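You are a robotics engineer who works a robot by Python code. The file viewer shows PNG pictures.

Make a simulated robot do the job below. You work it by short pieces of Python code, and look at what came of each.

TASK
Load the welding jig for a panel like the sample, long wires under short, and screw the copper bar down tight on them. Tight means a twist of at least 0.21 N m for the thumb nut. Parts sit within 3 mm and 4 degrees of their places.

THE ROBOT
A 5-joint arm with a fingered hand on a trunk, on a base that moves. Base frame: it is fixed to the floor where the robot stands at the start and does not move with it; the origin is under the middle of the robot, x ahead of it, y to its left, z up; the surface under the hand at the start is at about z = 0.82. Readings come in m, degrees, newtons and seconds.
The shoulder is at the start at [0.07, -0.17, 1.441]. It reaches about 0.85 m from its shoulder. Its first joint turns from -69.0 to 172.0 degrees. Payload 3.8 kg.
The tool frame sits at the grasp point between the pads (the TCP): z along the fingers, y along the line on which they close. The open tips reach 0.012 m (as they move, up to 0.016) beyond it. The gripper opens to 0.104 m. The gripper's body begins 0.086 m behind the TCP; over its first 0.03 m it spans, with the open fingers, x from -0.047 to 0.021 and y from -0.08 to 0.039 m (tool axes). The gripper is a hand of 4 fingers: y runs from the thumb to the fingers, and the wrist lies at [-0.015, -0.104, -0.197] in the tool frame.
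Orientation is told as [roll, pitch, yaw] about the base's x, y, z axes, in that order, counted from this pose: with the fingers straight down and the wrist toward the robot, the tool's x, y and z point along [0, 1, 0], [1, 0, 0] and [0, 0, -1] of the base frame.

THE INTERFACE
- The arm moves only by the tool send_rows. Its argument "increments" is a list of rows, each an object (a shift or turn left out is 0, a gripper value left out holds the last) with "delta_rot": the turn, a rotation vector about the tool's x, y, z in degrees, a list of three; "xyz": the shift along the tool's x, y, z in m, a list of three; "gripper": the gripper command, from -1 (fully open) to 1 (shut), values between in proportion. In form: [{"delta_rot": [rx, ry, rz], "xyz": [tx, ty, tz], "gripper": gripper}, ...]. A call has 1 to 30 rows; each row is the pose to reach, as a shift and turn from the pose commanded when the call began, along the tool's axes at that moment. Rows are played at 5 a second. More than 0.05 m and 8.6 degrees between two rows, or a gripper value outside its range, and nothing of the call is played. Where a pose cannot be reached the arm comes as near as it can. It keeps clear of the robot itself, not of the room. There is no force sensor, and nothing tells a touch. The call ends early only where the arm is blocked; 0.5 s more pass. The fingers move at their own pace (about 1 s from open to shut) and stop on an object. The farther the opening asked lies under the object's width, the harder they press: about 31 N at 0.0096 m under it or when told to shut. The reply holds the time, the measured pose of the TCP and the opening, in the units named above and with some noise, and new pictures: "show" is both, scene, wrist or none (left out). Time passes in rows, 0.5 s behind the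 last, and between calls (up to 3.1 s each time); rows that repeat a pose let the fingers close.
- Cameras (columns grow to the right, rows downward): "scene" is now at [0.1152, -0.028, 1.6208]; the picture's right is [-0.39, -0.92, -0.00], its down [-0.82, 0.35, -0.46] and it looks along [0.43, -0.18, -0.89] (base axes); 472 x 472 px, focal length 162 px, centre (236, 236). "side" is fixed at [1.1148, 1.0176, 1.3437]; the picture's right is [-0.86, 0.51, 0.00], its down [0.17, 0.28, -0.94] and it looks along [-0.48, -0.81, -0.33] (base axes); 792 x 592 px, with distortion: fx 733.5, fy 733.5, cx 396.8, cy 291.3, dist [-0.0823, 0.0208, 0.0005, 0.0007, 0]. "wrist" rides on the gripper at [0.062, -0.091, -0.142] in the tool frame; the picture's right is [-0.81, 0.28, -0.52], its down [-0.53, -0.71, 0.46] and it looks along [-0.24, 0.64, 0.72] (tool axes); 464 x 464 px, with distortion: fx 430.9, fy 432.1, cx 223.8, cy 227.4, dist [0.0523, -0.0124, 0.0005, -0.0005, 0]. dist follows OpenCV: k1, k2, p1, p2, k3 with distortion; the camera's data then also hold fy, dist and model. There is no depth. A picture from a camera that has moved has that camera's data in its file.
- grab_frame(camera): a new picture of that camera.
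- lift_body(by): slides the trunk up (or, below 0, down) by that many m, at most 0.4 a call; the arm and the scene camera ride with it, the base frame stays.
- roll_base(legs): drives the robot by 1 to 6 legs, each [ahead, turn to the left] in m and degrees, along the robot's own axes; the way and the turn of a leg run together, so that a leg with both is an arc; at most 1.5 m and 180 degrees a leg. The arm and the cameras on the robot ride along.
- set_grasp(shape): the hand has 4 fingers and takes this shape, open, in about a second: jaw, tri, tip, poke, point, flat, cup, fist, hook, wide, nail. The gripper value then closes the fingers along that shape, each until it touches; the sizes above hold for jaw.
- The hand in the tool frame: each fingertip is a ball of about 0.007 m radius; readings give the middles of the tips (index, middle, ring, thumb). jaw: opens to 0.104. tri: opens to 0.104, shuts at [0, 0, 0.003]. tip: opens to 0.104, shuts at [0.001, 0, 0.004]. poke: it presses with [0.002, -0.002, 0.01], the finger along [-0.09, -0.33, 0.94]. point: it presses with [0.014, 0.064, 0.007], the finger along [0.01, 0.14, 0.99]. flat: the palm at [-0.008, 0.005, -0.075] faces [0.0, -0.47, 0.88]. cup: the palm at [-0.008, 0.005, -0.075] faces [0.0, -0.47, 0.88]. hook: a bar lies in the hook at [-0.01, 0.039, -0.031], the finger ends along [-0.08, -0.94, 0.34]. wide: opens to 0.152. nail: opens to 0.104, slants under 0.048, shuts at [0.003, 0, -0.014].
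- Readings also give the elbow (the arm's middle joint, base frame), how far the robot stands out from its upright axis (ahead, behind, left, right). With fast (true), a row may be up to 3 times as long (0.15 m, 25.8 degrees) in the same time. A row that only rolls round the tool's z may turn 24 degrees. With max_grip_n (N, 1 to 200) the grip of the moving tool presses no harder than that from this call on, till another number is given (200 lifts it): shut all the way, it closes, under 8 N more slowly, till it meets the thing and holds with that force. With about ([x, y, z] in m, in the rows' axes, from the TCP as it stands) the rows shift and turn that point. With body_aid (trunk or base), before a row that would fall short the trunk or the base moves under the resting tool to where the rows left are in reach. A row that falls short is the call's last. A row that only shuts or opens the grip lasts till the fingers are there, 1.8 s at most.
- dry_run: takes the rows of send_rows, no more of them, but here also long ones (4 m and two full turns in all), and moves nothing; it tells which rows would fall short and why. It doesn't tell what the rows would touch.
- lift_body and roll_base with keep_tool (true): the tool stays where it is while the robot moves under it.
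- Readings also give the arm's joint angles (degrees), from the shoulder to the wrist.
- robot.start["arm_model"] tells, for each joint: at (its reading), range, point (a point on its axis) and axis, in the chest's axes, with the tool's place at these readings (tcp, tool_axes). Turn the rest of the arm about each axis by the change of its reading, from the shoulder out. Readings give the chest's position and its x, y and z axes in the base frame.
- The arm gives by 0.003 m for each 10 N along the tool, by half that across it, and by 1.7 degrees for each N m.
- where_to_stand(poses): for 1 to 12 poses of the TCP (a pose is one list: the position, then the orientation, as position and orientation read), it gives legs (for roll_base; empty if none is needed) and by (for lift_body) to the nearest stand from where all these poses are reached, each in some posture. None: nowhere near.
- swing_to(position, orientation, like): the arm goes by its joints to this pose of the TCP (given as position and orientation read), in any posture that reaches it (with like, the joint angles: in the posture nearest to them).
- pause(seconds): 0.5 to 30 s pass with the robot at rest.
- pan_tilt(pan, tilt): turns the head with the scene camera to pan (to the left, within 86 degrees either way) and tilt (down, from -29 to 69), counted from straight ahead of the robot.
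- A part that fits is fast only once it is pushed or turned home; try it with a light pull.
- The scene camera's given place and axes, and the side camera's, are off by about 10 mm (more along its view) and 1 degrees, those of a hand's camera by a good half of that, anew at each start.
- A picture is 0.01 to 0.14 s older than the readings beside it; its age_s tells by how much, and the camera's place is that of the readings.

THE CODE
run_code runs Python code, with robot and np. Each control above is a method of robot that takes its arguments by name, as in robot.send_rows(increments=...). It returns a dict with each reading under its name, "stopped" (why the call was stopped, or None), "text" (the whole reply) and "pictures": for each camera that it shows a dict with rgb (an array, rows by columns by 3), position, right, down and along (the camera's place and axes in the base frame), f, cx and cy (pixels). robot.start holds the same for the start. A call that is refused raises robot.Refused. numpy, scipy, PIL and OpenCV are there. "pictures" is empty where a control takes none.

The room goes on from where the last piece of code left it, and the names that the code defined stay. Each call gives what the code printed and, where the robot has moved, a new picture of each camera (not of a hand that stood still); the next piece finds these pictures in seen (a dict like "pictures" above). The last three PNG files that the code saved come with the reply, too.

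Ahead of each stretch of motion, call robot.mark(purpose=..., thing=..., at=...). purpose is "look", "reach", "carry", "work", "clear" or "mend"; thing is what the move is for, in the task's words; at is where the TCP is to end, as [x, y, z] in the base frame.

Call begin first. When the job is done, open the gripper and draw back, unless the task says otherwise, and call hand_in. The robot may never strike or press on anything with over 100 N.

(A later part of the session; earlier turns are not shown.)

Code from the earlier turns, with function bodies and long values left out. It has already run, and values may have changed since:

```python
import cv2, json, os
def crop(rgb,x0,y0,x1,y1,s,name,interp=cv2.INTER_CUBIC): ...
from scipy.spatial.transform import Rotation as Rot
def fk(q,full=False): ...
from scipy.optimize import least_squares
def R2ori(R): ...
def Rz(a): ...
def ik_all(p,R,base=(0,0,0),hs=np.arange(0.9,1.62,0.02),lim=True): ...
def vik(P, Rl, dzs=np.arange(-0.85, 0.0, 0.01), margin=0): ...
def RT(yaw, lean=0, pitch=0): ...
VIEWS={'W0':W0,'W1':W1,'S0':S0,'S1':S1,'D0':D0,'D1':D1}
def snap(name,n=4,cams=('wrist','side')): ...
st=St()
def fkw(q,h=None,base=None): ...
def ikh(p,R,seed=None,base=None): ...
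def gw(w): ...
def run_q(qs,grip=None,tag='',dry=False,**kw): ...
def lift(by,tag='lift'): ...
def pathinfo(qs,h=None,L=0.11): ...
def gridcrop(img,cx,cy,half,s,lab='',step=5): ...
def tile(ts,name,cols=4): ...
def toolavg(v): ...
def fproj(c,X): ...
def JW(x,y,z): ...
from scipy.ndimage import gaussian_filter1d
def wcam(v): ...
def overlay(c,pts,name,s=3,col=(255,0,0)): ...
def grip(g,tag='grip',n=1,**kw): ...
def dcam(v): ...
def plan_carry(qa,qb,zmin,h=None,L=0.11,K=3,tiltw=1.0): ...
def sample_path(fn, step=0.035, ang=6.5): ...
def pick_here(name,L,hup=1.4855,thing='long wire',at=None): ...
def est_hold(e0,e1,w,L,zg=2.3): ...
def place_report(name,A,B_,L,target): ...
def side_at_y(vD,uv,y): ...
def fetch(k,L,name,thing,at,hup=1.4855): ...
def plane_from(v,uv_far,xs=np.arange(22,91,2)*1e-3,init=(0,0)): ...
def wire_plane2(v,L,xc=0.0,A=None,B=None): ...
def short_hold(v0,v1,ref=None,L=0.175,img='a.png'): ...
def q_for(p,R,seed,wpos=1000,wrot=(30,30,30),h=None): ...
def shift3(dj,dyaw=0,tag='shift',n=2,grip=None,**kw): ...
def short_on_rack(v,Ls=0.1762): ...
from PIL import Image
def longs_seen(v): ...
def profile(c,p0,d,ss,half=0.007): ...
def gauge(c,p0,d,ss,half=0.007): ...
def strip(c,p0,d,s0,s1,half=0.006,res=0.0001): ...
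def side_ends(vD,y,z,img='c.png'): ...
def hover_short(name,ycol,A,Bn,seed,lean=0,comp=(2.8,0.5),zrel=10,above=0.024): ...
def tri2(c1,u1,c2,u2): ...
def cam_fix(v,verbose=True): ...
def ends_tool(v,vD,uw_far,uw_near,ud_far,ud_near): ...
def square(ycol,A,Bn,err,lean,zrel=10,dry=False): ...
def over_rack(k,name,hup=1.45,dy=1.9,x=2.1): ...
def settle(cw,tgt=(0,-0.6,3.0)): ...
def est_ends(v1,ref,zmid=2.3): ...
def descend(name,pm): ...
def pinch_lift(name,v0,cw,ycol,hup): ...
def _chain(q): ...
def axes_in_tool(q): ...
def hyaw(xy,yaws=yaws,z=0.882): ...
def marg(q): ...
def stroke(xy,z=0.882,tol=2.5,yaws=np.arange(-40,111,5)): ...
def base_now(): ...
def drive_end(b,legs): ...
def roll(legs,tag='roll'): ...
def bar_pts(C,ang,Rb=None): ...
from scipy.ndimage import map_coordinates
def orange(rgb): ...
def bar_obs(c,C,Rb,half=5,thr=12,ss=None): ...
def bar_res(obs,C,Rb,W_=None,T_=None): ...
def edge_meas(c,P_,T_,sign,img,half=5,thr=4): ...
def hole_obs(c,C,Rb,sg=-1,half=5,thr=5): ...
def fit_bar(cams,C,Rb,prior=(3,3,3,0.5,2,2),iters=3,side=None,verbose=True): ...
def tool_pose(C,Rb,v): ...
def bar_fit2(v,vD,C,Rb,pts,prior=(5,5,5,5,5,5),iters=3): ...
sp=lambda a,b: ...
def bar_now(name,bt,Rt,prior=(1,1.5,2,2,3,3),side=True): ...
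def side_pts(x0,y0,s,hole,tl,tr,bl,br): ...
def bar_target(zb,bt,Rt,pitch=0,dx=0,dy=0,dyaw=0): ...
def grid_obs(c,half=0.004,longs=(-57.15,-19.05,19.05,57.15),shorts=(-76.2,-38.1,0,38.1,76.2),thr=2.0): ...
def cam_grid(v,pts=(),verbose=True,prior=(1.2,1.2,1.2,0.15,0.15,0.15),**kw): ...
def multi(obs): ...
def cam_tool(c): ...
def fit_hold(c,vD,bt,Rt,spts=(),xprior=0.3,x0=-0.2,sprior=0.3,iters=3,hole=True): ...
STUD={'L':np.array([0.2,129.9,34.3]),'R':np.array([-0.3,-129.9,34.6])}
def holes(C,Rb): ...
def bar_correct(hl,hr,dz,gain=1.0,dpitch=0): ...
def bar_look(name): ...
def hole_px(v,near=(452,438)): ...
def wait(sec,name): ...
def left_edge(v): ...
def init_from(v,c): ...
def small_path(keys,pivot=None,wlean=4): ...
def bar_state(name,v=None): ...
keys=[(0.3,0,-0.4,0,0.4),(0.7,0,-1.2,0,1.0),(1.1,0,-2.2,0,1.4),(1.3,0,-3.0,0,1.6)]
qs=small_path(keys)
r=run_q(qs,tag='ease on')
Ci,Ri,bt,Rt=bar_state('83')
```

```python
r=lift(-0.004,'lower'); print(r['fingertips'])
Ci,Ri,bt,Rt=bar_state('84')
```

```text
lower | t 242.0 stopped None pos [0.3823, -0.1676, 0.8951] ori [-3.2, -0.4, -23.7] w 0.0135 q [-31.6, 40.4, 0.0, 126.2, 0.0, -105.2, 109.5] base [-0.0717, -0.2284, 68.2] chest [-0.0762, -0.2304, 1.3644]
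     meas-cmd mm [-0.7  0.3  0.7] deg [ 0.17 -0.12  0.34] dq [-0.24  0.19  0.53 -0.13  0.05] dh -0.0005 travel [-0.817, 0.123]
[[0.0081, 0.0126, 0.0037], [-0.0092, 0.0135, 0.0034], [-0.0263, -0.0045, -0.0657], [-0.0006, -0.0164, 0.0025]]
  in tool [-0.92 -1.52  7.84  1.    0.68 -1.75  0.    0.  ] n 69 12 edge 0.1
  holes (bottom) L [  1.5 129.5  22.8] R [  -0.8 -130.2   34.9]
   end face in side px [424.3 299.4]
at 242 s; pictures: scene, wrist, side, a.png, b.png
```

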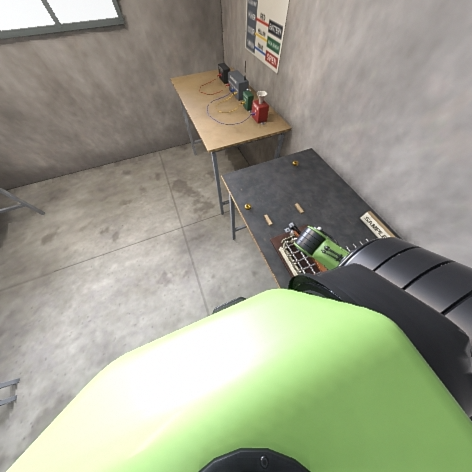

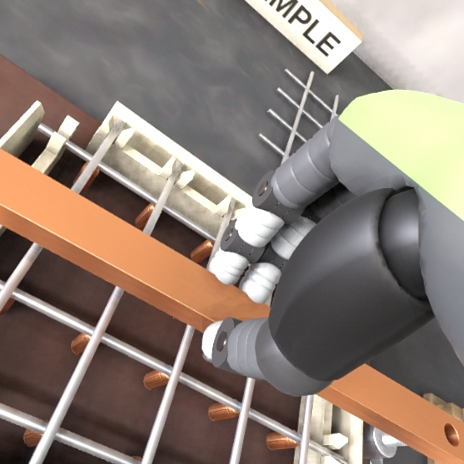

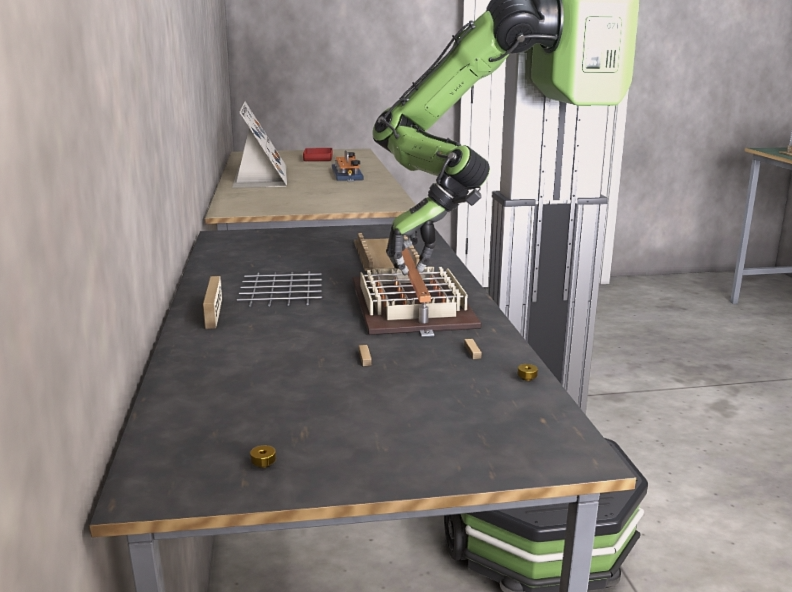

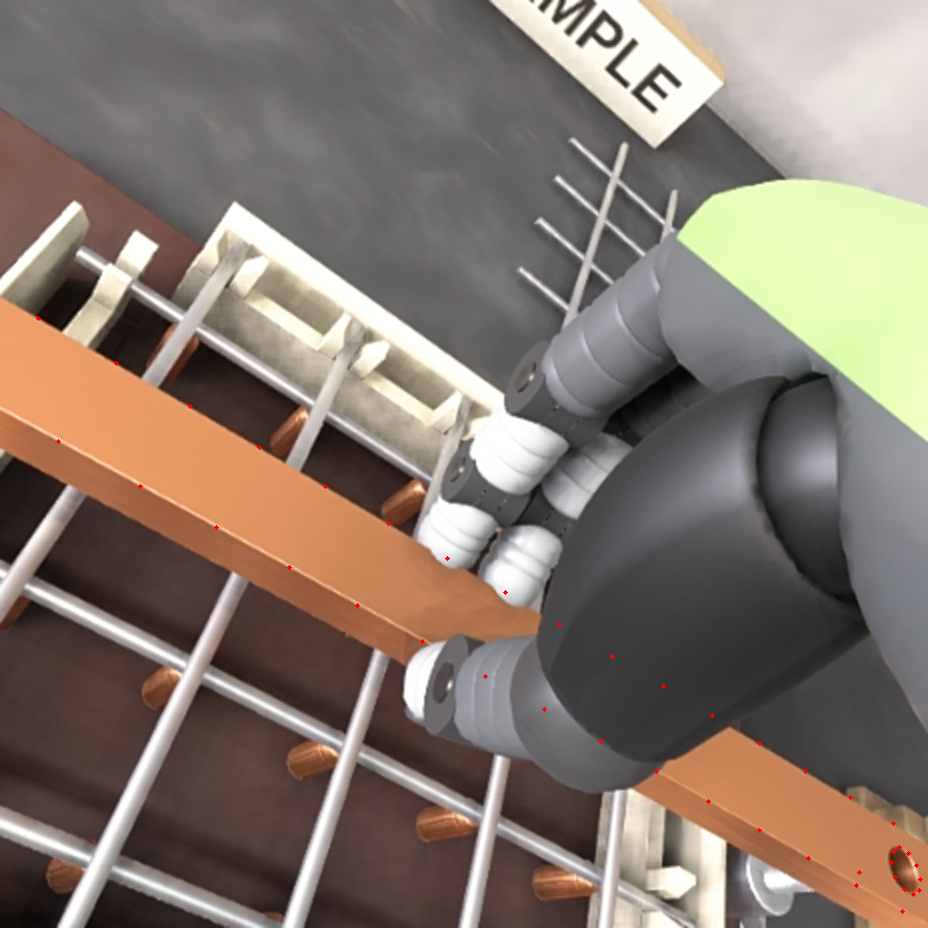

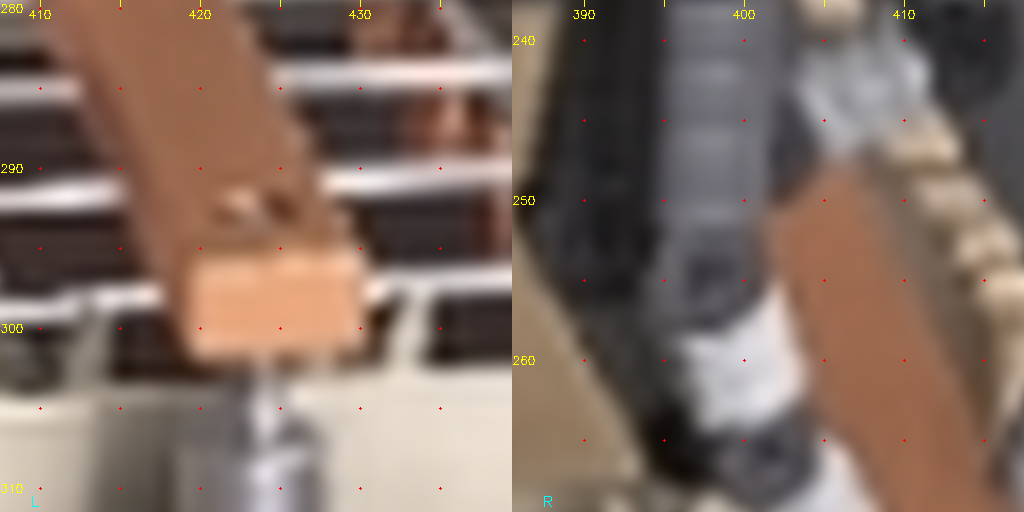

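```python
keys=[(0,0,-0.8,0.4,0.1),(0,0,-2.2,1.0,0.3),(0,0,-3.8,1.8,0.5),(0,0,-5.2,2.4,0.7),(0,0,-6.0,2.8,0.8)]
qs=small_path(keys); assert 'every row' in run_q(qs,dry=True)
r=run_q(qs,tag='level'); print(r['fingertips'])
Ci,Ri,bt,Rt=bar_state('85')
```

```text
lean cost [ 0.7 -0.   0. ] pos err [ 0.09 -0.04 -0.02]
level | t 243.3 stopped None pos [0.3826, -0.1693, 0.8903] ori [-0.8, 0.3, -22.8] w 0.0136 q [-34.2, 41.5, 0.0, 126.1, 0.0, -100.5, 112.4] base [-0.0717, -0.2284, 68.2] chest [-0.0761, -0.2302, 1.3644]
     meas-cmd mm [-0.3 -1.   1.8] deg [-0.23 -0.04  0.46] dq [-0.2   0.28  0.38 -0.2  -0.08] dh -0.0005 travel [-0.817, 0.123]
[[0.0069, 0.0129, 0.0038], [-0.0089, 0.0135, 0.0044], [-0.0263, -0.0045, -0.0657], [-0.0006, -0.0164, 0.0025]]
  in tool [-0.92 -1.52  7.87  0.72 -0.48 -1.08  0.    0.  ] n 67 12 edge 0.1
  holes (bottom) L [  1.5 129.5  20.1] R [  -0.5 -130.4   26.5]
   end face in side px [424.3 300.6]
at 243 s; pictures: scene, wrist, side, a.png, b.png
```

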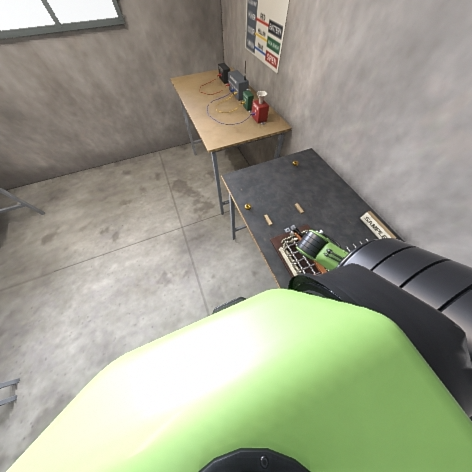

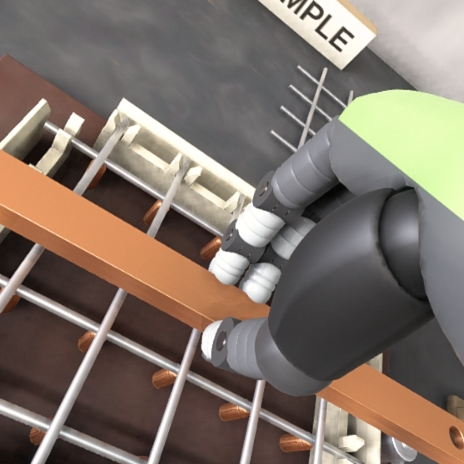

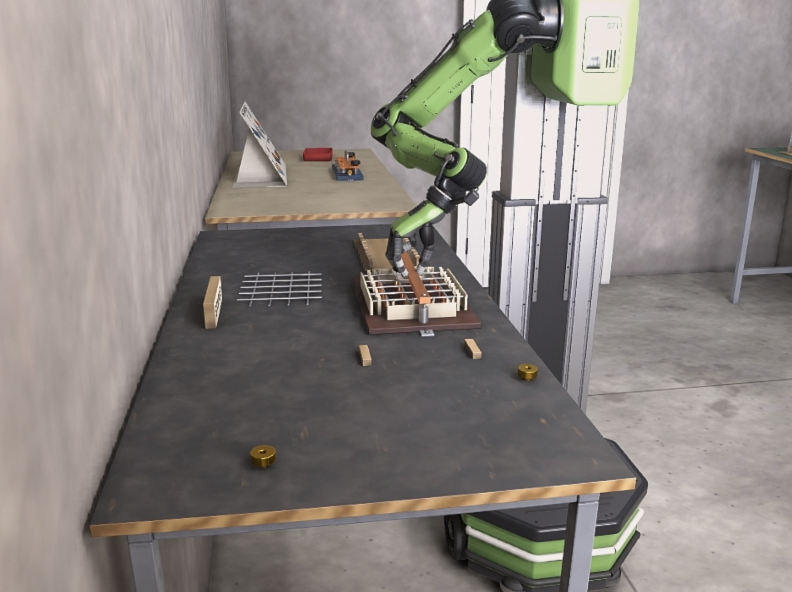

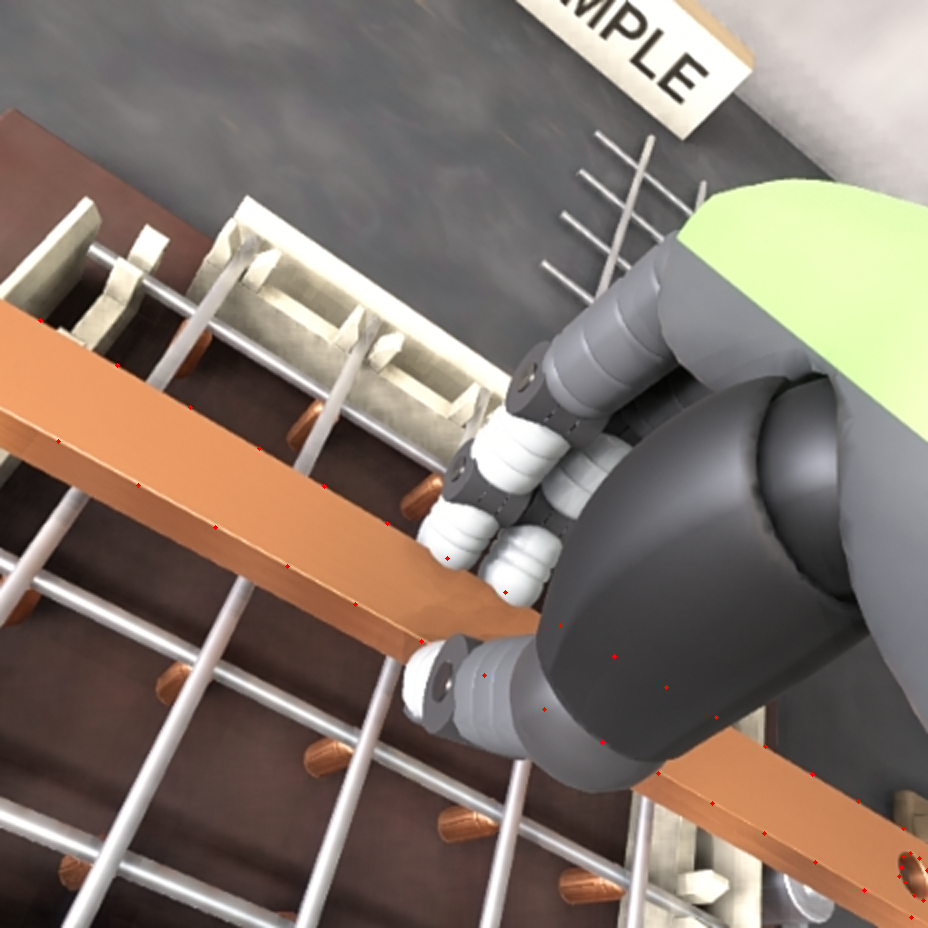

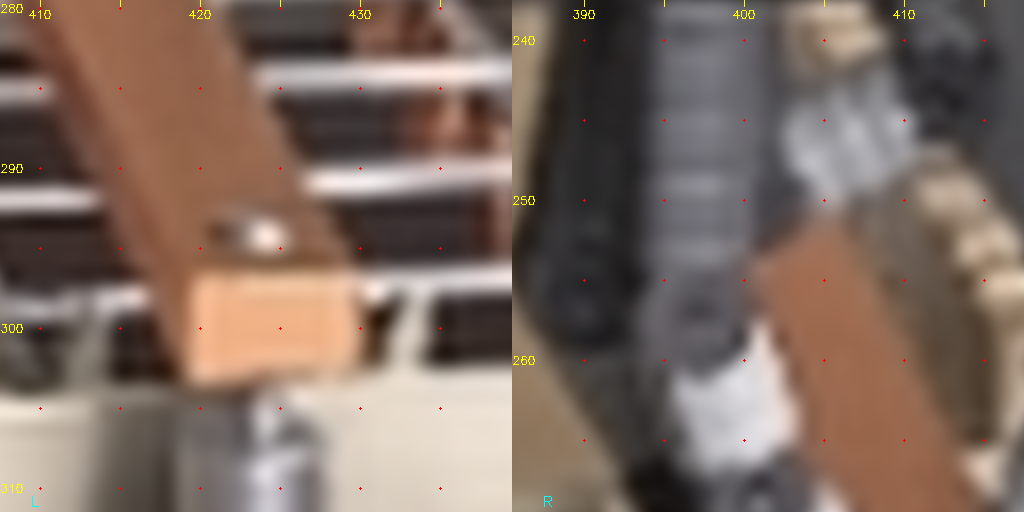

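```python
r=lift(-0.0152,'lower'); print(r['fingertips'])
Ci,Ri,bt,Rt=bar_state('86')
```

```text
lower | t 244.2 stopped None pos [0.3831, -0.169, 0.8743] ori [-0.7, 0.5, -22.9] w 0.0132 q [-34.1, 41.3, 0.0, 125.7, 0.0, -100.1, 112.3] base [-0.0717, -0.2284, 68.2] chest [-0.0763, -0.2311, 1.3514]
     meas-cmd mm [ 0.2 -0.7  1. ] deg [-0.06  0.1   0.36] dq [-0.1   0.08 -0.02  0.2  -0.18] dh 0.0017 travel [-0.802, 0.138]
[[0.0085, 0.0127, 0.0041], [-0.0086, 0.0131, 0.0044], [-0.0263, -0.0045, -0.0657], [0.0004, -0.0155, 0.0028]]
  in tool [-0.87 -1.51  8.05  0.06  0.69 -1.29  0.    0.  ] n 68 8 edge 0.1
  holes (bottom) L [  1.7 129.8   8. ] R [   0.7 -130.2    8. ]
   end face in side px [424.1 306.7]
at 244 s; pictures: scene, wrist, side, a.png, b.png
```

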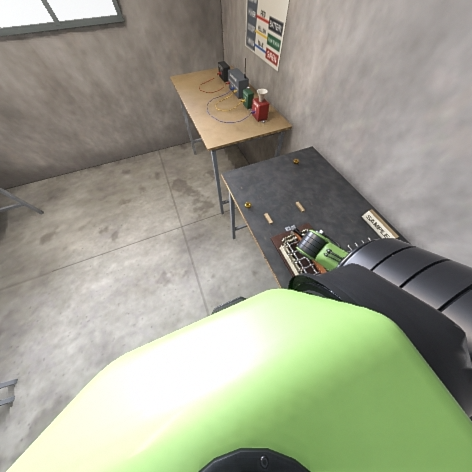

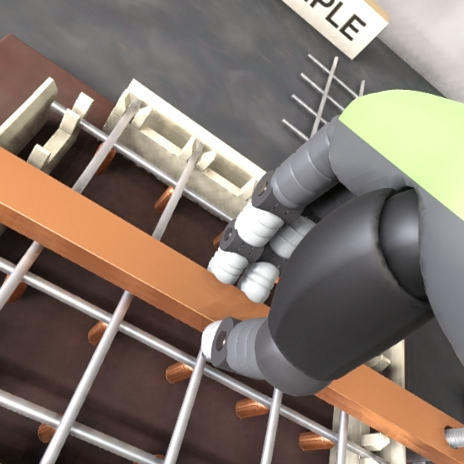

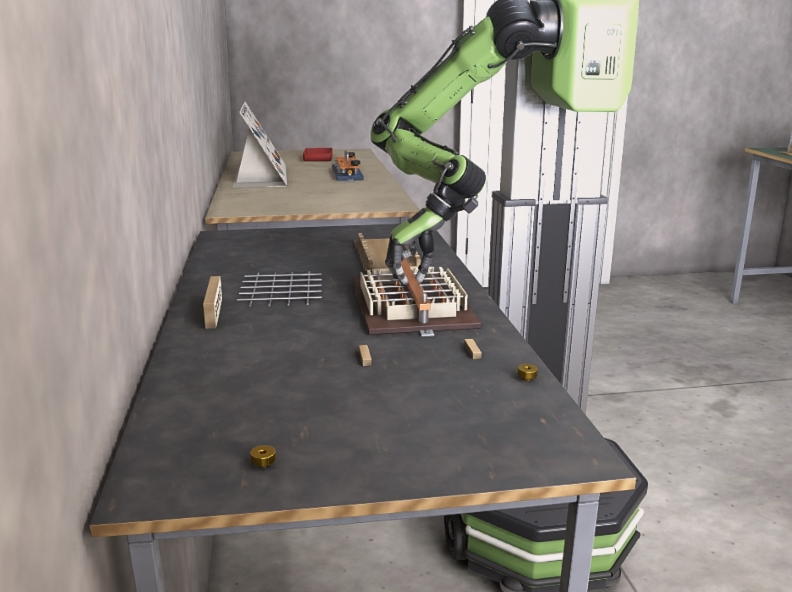

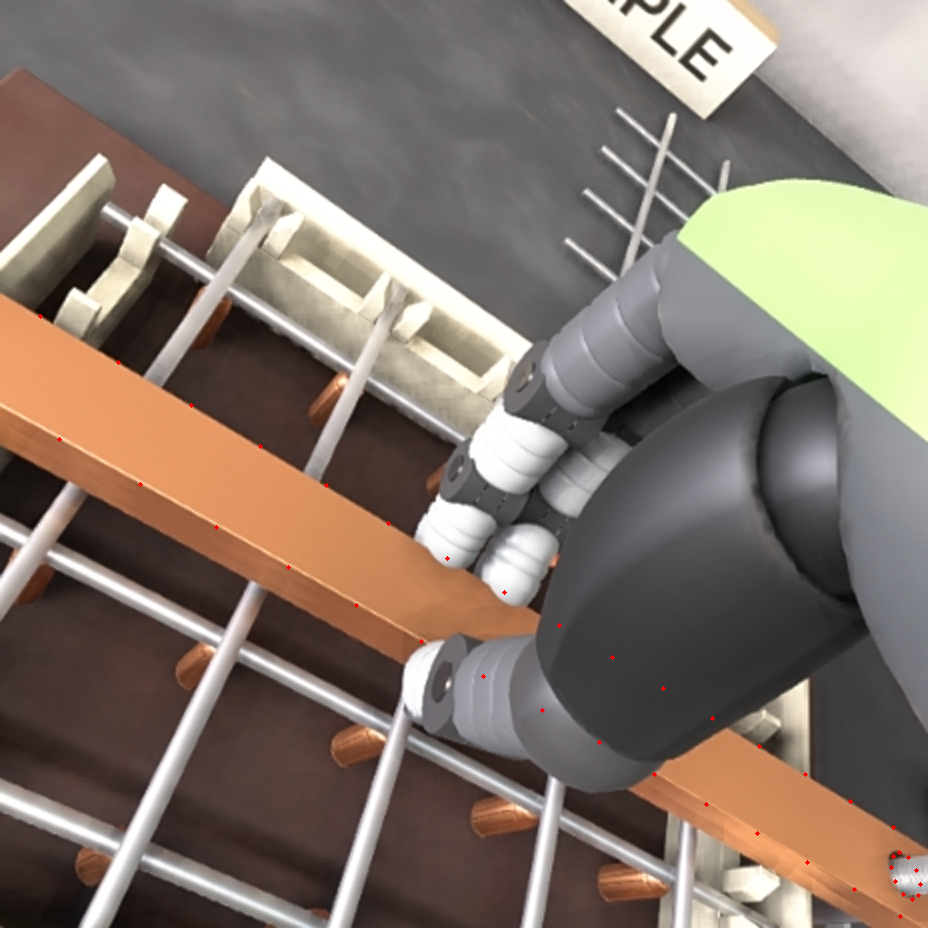

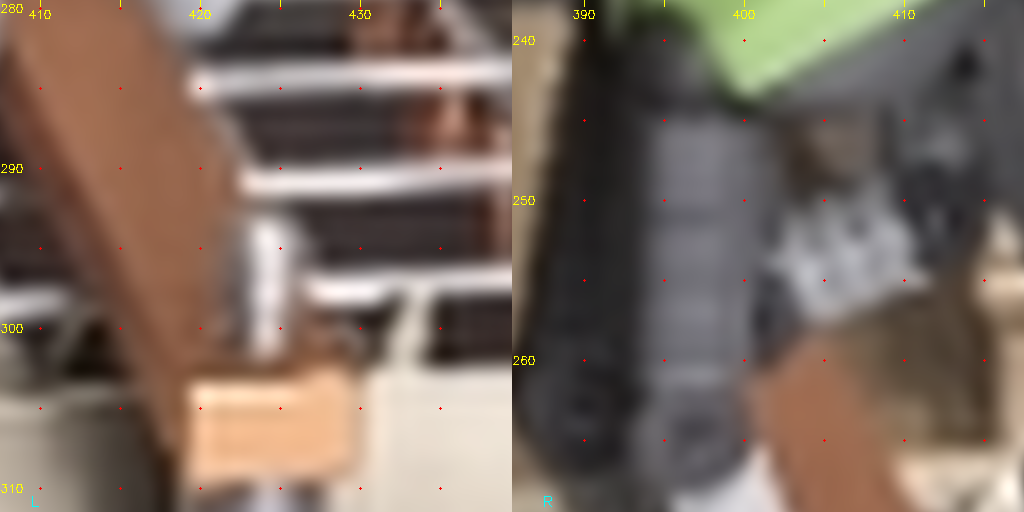

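```python
robot.mark(purpose='clear',thing='copper bar',at=JW(0,0,90).tolist())
r=grip(gw(0.034),'release')
NUT={'near':np.array([0.3976,0.2117,0.837]),'far':np.array([0.8502,0.2372,0.837])}
def rframe(P_,base=None):
    base=st.base if base is None else base; return Rz(base[2])[:2,:2].T@(np.array(P_)[:2]-base[:2])
print(rframe(NUT['near']),rframe(NUT['far']),rframe(JW(*STUD['L'])),rframe(JW(*STUD['R'])))
ys_=np.arange(-60,121,10); print('        ',' '.join('%4d'%y for y in ys_))
for dx in(0,0.05,0.1,0.15,0.2):
    xy=rframe(NUT['near'])-[dx,0]; Rl=np.array([RT(y) for y in ys_]); dz,Q=vik(np.tile(xy,(len(ys_),1)),Rl,dzs=np.arange(-0.62,0.05,0.01),margin=4); print('%.3f   '%xy[0],' '.join('%4d'%((0.8345-k)*1000) if np.isfinite(k) else '   .' for k in dz))
```

```text
release | t 246.0 stopped None pos [0.3826, -0.1688, 0.8727] ori [-0.7, 0.6, -22.9] w 0.0335 q [-34.0, 41.1, 0.0, 125.5, 0.0, -100.0, 112.2] base [-0.0717, -0.2284, 68.2] chest [-0.0766, -0.2307, 1.3514]
     meas-cmd mm [-0.3 -0.5 -0.6] deg [-0.02  0.19  0.36] dq [ 0.   -0.12 -0.22  0.3  -0.28] dh 0.0017 travel [-0.802, 0.138]
     tips [0.009, 0.0242, 0.0038] [0.0001, -0.0252, 0.0026]
[ 0.5849 -0.2758] [ 0.7764 -0.6867] [ 0.3544 -0.4005] [ 0.0946 -0.4013]
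          -60  -50  -40  -30  -20  -10    0   10   20   30   40   50   60   70   80   90  100  110  120
0.585       .    .    .    . 1305    .    .    .    .    .    .    .    .    .    .    .    .    .    .
0.535       .    .    .    . 1343    .    .    .    . 1006    .    .    .    .    .    .    .    .    .
0.485       .    .    . 1170 1362    .    . 1126 1108 1093 1075 1048 1003    .    .    .    .    .    .
0.435       .    .    . 1214 1366    . 1165 1154 1150 1147 1142 1134 1122 1105 1084 1058 1025    .    .
0.385       .    .    . 1232 1354 1184 1173 1176 1183 1188 1190 1188 1183 1176 1168 1160 1153 1152 1158
at 246 s; pictures: scene, wrist, side
```

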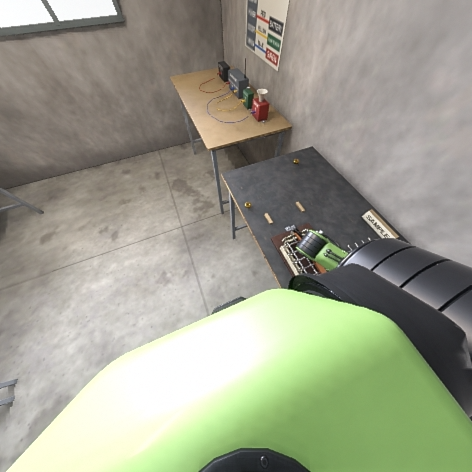

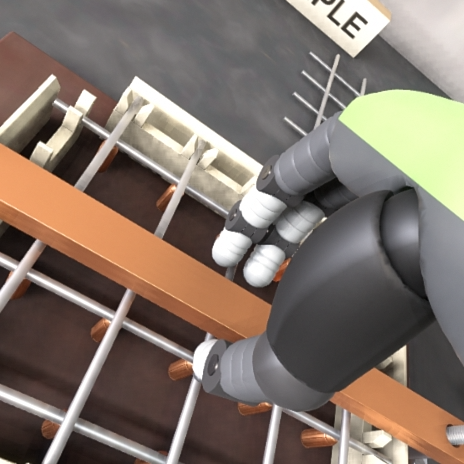

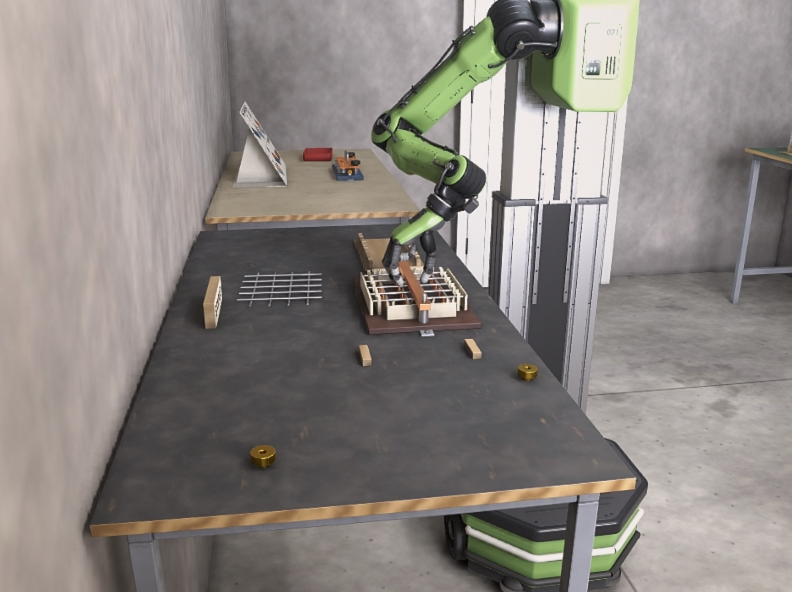

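```python
xy=rframe(NUT['near']); ys_=np.arange(-30,-10,1.0); Rl=np.array([RT(y) for y in ys_]); dz,Q=vik(np.tile(xy,(len(ys_),1)),Rl,dzs=np.arange(-0.66,0.05,0.005),margin=0)
for y,k,q_ in zip(ys_,dz,Q):
    if np.isfinite(k):
        Jm=np.array([(fk(q_+np.eye(5)[i]*0.01)[0]-fk(q_)[0])/0.01*57.3 for i in range(5)]).T; Jr=np.array([Rot.from_matrix(fk(q_+np.eye(5)[i]*0.01)[1]@fk(q_)[1].T).as_rotvec()/0.01*57.3 for i in range(5)]).T
        print(y,round(0.8345-k,3),q_.round(),np.linalg.svd(np.r_[Jm,Jr*0.2])[1].round(3))
print([ (round(h_,3),q_.round()) for y in(-10,0,20,40) for h_,q_ in ik_all(np.r_[xy,0.8345],RT(y),hs=np.arange(0.7,1.5,0.02))])
```

```text
-25.0 1.127 [  30.   15.  104. -100.   22.] [0.757 0.559 0.206 0.186 0.129]
-24.0 1.174 [ 25.  14. 101. -92.  22.] [0.789 0.575 0.205 0.18  0.128]
-23.0 1.21 [ 22.  14.  98. -85.  22.] [0.815 0.59  0.204 0.174 0.128]
-22.0 1.243 [ 20.  13.  94. -79.  21.] [0.84  0.607 0.203 0.168 0.128]
-21.0 1.274 [ 19.  13.  90. -74.  21.] [0.864 0.626 0.202 0.162 0.129]
-20.0 1.305 [ 18.  12.  85. -68.  20.] [0.889 0.648 0.202 0.155 0.129]
-19.0 1.336 [ 17.  12.  79. -61.  19.] [0.914 0.674 0.201 0.147 0.128]
-18.0 1.369 [ 17.  11.  72. -54.  18.] [0.941 0.704 0.2   0.142 0.122]
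-17.0 1.404 [ 19.  11.  64. -47.  17.] [0.97  0.741 0.2   0.141 0.109]
-16.0 1.442 [ 21.  10.  51. -37.  15.] [1.003 0.788 0.2   0.143 0.086]
-15.0 1.483 [ 28.   9.  30. -23.  13.] [1.039 0.847 0.201 0.146 0.041]
[]
at 246 s; pictures: none, as the robot has not moved
```

```python
NUTM=dict(R=0.01625,T=0.0118,hub=0.005)
def yellow(rgb):
    f=rgb.astype(float); return (f[...,0]+f[...,1])/2-f[...,2]
def nut_outline(c,Ct,Rn,n=72,R_=None):
    """silhouette points of the nut's disc (top centre Ct, axes Rn, z up); returns local points, pixels, inward normals"""
    R_=R_ or NUTM['R']; th=np.arange(12)*np.pi/6; Vl=np.array([[R_*np.cos(t),R_*np.sin(t),z] for z in(0,-NUTM['T']) for t in th]); uv=fproj(c,Ct+Vl@Rn.T)
    hi=cv2.convexHull(uv.astype(np.float32),returnPoints=False)[:,0]; out=[]; cen=uv.mean(0)
    for a,b in zip(hi,np.roll(hi,-1)):
        L_=np.linalg.norm(uv[b]-uv[a]); t=(uv[b]-uv[a])/L_; nn=np.array([t[1],-t[0]]); nn*=np.sign(nn@(cen-uv[a]))
        for s in (np.arange(max(1,int(L_/3)))+.5)/max(1,int(L_/3)): out.append((Vl[a]+(Vl[b]-Vl[a])*s,uv[a]+(uv[b]-uv[a])*s,nn,t))
    return out
def nut_edges(c,Ct,Rn,half=5,thr=3.5):
    f=c['rgb'].astype(float); img=yellow(c['rgb'])/(f.mean(-1)+25)*100; H_,W_=img.shape; ob=[]
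    for Pl,u,nn,t in nut_outline(c,Ct,Rn):
        a=np.arange(-half,half+.01,0.1); pts=u+a[None,:,None]*nn+np.array([-1,0,1.])[:,None,None]*t
        if pts.min()<0.5 or pts[...,0].max()>W_-1.5 or pts[...,1].max()>H_-1.5: continue
        g=map_coordinates(img,[pts[...,1],pts[...,0]],order=1).mean(0); dg=gaussian_filter1d(g,6,order=1,mode='nearest')*10; k=dg.argmax()
        if dg[k]>thr and 3<k<len(a)-4: ob.append((c,Pl,u+a[k]*nn,nn))
    return ob
def fit_nut(cams,Ct,ang=0,Rn0=np.eye(3),prior=(5,5,2,0.01,0.01,30),halves=(7,4,3,2.5),verbose=True):
    x=np.r_[np.zeros(5),ang]; pose=lambda x:(Ct+x[:3]*1e-3,Rn0@Rot.from_rotvec(np.radians([x[3],x[4],0])).as_matrix()@Rz(x[5]))
    for hf in halves:
        C,Rn=pose(x); ob=[o for c in cams for o in nut_edges(c,C,Rn,half=hf*min(1,c['f']*0.016/np.linalg.norm(c['position']-C)/20))]
        def f(x):
            C,Rn=pose(x); return np.r_[[(fproj(c,[C+Rn@Pl])[0]-u)@nn/0.5 for c,Pl,u,nn in ob],(x-np.r_[np.zeros(5),ang])/np.array(prior)]
        s=least_squares(f,x,loss='soft_l1'); x=s.x
    if verbose: print('  nut',pose(x)[0].round(4),x.round(2),'n',len(ob),'med px',round(float(np.median(np.abs(s.fun[:-6]))*0.5),2))
    return (*pose(x),x[5])
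def nut_pts(Ct,Rn): 
    th=np.arange(12)*np.pi/6; return Ct+np.array([[NUTM['R']*np.cos(t),NUTM['R']*np.sin(t),z] for z in(0,-NUTM['T']) for t in th]+[[0,0,0]])@Rn.T
def show(c,P_,half=45,s=6,lab=''):
    uv=fproj(c,P_); cx,cy=np.round(uv.mean(0)).astype(int); im=gridcrop(c['rgb'],cx,cy,half,s,lab,step=10).copy()
    for u_ in uv: cv2.circle(im,(int((u_[0]-cx+half+.5)*s),int((u_[1]-cy+half+.5)*s)),2,(0,255,255),-1)
    return im
cams=[cam_grid(VIEWS['W46'],verbose=False,shorts=(76.2,)),wcam(VIEWS['W44']),wcam(VIEWS['W48']),dcam(VIEWS['D86'])]
best=None
for a0 in(0,10,20):
    o=fit_nut(cams,NUT['near'],a0)
Cn,Rn,an=o
tile([show(c_,nut_pts(Cn,Rn),30,8) for c_ in cams],'a.png',2)
Cf,Rf,af=fit_nut([wcam(VIEWS['W66']),wcam(VIEWS['W75']),dcam(VIEWS['D86'])],NUT['far'],2)
```

```text
nut [0.3979 0.2113 0.8348] [ 0.29 -0.41 -2.23 -0.   -0.   37.34] n 71 med px 0.48
  nut [0.3982 0.2114 0.8347] [ 0.6  -0.26 -2.28 -0.   -0.    8.24] n 77 med px 0.54
  nut [0.398  0.2114 0.8348] [ 0.43 -0.33 -2.23 -0.    0.   25.39] n 79 med px 0.56
  nut [0.8516 0.2369 0.8353] [ 1.39 -0.32 -1.69  0.    0.    1.1 ] n 98 med px 0.49
at 246 s; pictures: a.png
```

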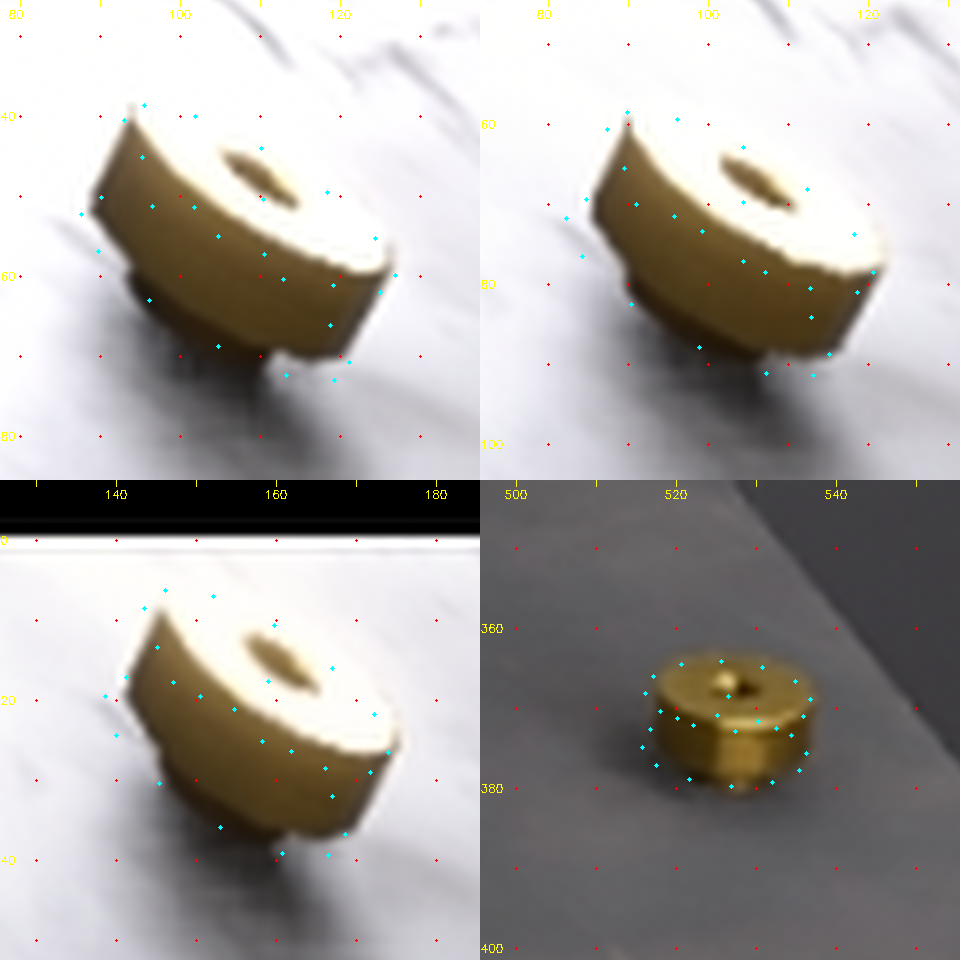

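```python
f=lambda X: np.ravel([(fproj(c_,[X])[0]-u_)*np.linalg.norm(X-c_['position'])/c_['f']*1e3 for c_,u_ in zip(cams,[(110,47.8),(106.1,67.3),(160.5,15.5),(527.4,367.2)])]); s=least_squares(f,NUT['near']); print(s.x,s.fun.round(1)); NUT['near']=s.x.copy()
def q_free_yaw(p,yaw0,seed,h=None):
    """fingers straight down at p, the yaw left free"""
    def f(q):
        pp,RR=fkw(q,h); return np.r_[(pp-p)*1000,RR[:2,2]*300]
    s=least_squares(f,seed,method='lm'); assert np.abs(s.fun).max()<0.05,s.fun; return s.x
pn=NUT['near']+[0,0,-0.0025]; pn[2]=0.8345
for hh in(1.37,1.385):
    for dz in(0.06,0.03,0):
        q_=q_free_yaw(pn+[0,0,dz],0,np.array([17,12,79,-61,19.]),hh); print(hh,dz,q_.round(1),R2ori(fkw(q_,hh)[1]).round(1))
for y in(55,45,35,20,0,-10):
    print(y,ikh(JW(0.2,129.9,34.3+14.5),RT(st.base[2]+y),np.array([-50,90,100,0,80.])))
```

```text
[0.3979 0.2122 0.8371] [ 1.3 -0.  -0.9 -0.  -0.6 -0.4 -0.5  0.4]
1.37 0.06 [ 17.7  12.3  83.8 -66.5  19.8] [-0.   0.  48.4]
1.37 0.03 [ 17.3  11.8  78.3 -60.5  19. ] [-0.   0.  49.4]
1.37 0 [ 17.6  11.2  71.9 -54.2  18. ] [ 0.   0.  50.3]
1.385 0.06 [ 17.4  12.1  81.1 -63.5  19.4] [-0.   0.  48.9]
1.385 0.03 [ 17.4  11.5  75.2 -57.4  18.5] [ 0.   0.  49.8]
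1.385 0 [ 18.   10.9  68.3 -50.9  17.5] [ 0.   0.  50.7]
55 (array([-58.2399, 104.4346,  96.6636,  23.9461,  57.9026]), np.float64(1.3207868096711437))
45 (array([-56.8884, 100.6293,  99.6397,  16.0258,  63.1604]), np.float64(1.3280538348349418))
35 (array([-55.6893,  97.1059, 102.7545,   7.6105,  68.3715]), np.float64(1.3342822432953532))
20 (array([-54.1413,  92.6638, 107.7307,  -5.8311,  76.5269]), np.float64(1.3398547844229063))
0 (array([-53.0061,  90.0212, 115.0615, -25.0533,  90.035 ]), np.float64(1.3360796242396642))
-10 (array([-53.6163,  91.8025, 118.9955, -34.9886,  99.8423]), np.float64(1.328115796946934))
at 246 s; pictures: none, as the robot has not moved
```

```python
lift(1.375-st.h,'rise')
robot.mark(purpose='reach',thing='thumb nut',at=pn.tolist())
seedn=np.array([17,12,79,-61,19.]); qh=q_free_yaw(pn+[0,0,0.05],0,seedn)
qs=sample_path(plan_carry(st.q,qh,0.925,L=0.03),0.04,7.5)+[q_free_yaw(pn+[0,0,dz],0,seedn) for dz in(0.032,0.017,0.007,0.002)]
print(len(qs)); print(pathinfo(qs,L=0.03).round(3)); t=run_q(qs,dry=True); print(t)
```

```text
rise | t 247.1 stopped None pos [0.3832, -0.1696, 0.8975] ori [-0.7, 0.4, -22.9] w 0.0335 q [-34.1, 41.3, 0.0, 125.8, 0.0, -100.3, 112.3] base [-0.0717, -0.2284, 68.2] chest [-0.074, -0.2306, 1.3743]
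     meas-cmd mm [ 0.3 -1.3 -1.1] deg [-0.1   0.01  0.36] dq [-0.1   0.08  0.08 -0.   -0.18] dh -0.0007 travel [-0.827, 0.113]
20
[[  0.414  -0.003   0.906   0.906   0.906  -0.431   0.654 -20.208]
 [  0.408   0.008   0.915   0.915   0.915  -0.22    0.824 -16.352]
 [  0.402   0.021   0.924   0.924   0.924   0.001   0.91  -11.738]
 [  0.397   0.038   0.932   0.932   0.932   0.19    0.9    -6.443]
 [  0.393   0.06    0.935   0.935   0.935   0.312   0.794  -0.571]
 [  0.39    0.087   0.934   0.934   0.934   0.349   0.606   5.752]
 [  0.386   0.119   0.929   0.93    0.929   0.308   0.373  12.385]
 [  0.377   0.153   0.926   0.926   0.926   0.222   0.157  19.093]
 [  0.363   0.187   0.926   0.926   0.926   0.129   0.015  25.377]
 [  0.345   0.217   0.93    0.93    0.93    0.048  -0.029  31.042]
 [  0.327   0.245   0.934   0.934   0.934  -0.008   0.022  36.036]
 [  0.313   0.273   0.93    0.93    0.93   -0.026   0.108  40.143]
 [  0.305   0.298   0.92    0.92    0.92   -0.017   0.147  43.19 ]
 [  0.299   0.318   0.907   0.907   0.907  -0.002   0.129  45.504]
 [  0.294   0.334   0.895   0.895   0.895   0.004   0.073  47.367]
 [  0.289   0.346   0.885   0.885   0.885  -0.      0.     48.878]
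 [  0.289   0.346   0.866   0.866   0.866  -0.      0.     49.444]
 [  0.289   0.346   0.852   0.852   0.852  -0.      0.     49.904]
 [  0.289   0.346   0.842   0.842   0.842   0.      0.     50.205]
 [  0.289   0.346   0.836   0.836   0.836   0.      0.     50.354]]
every row is in reach
at 247 s; pictures: scene, wrist, side
```

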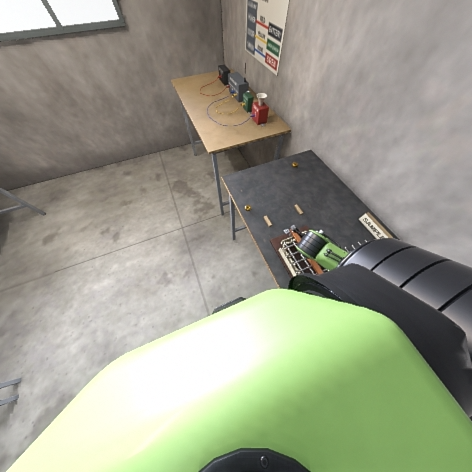

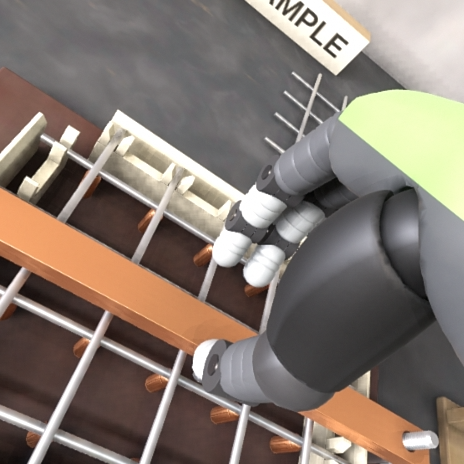

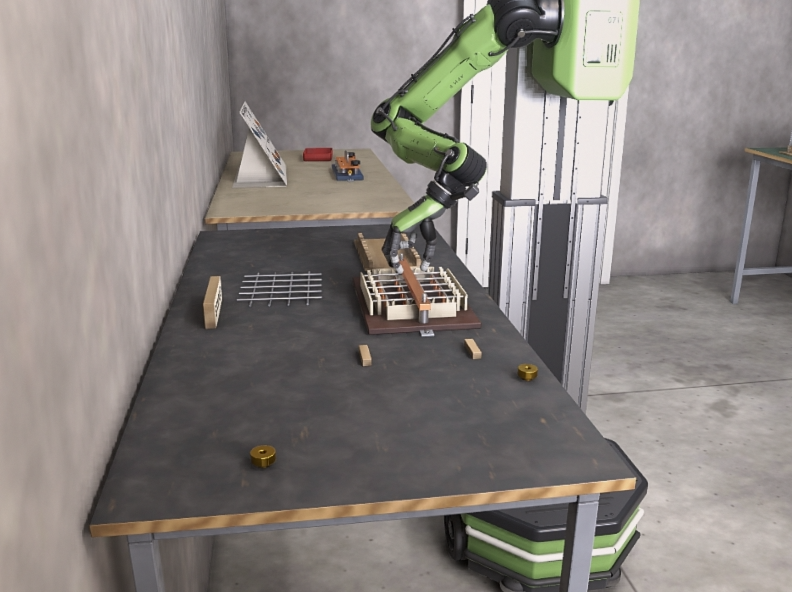

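```python
r=run_q(qs,grip=gw(0.050),tag='to nut'); print(r['fingertips'])
v=snap('87'); c=wcam(v); pT,Rm=toolavg(v); print(pT)
o=fit_nut([c],NUT['near'],10,prior=(3,3,0.5,0.01,0.01,30)); Cn,Rn,an=o; print('in tool',Rm.T@(Cn-pT)*1e3)
Image.fromarray(show(c,nut_pts(Cn,Rn),70,7)).save('a.png'); crop(VIEWS['D87']['rgb'],487,330,567,400,11,'b.png',cv2.INTER_LANCZOS4)
```

```text
to nut | t 251.4 stopped None pos [0.3973, 0.2102, 0.8364] ori [-0.1, -0.1, 50.6] w 0.0483 q [17.3, 11.1, 0.0, 71.9, 0.0, -53.8, 17.7] base [-0.0717, -0.2284, 68.2] chest [-0.0744, -0.2307, 1.3743]
     meas-cmd mm [-0.6 -2.  -0.1] deg [ 0.01 -0.14  0.25] dq [-0.38 -0.07  0.72 -0.25 -0.2 ] dh -0.0007 travel [-0.827, 0.113]
[[0.0086, 0.0318, 0.0039], [-0.009, 0.0315, 0.0038], [-0.0246, -0.008, -0.0548], [0.0002, -0.0339, 0.0032]]
[0.3963 0.21   0.8366]
  nut [0.4034 0.2119 0.8325] [ 5.52 -0.37 -4.59  0.   -0.    9.32] n 75 med px 0.2
in tool [-4.3161  5.8996  4.1433]
at 251 s; pictures: scene, wrist, side, a.png, b.png
```

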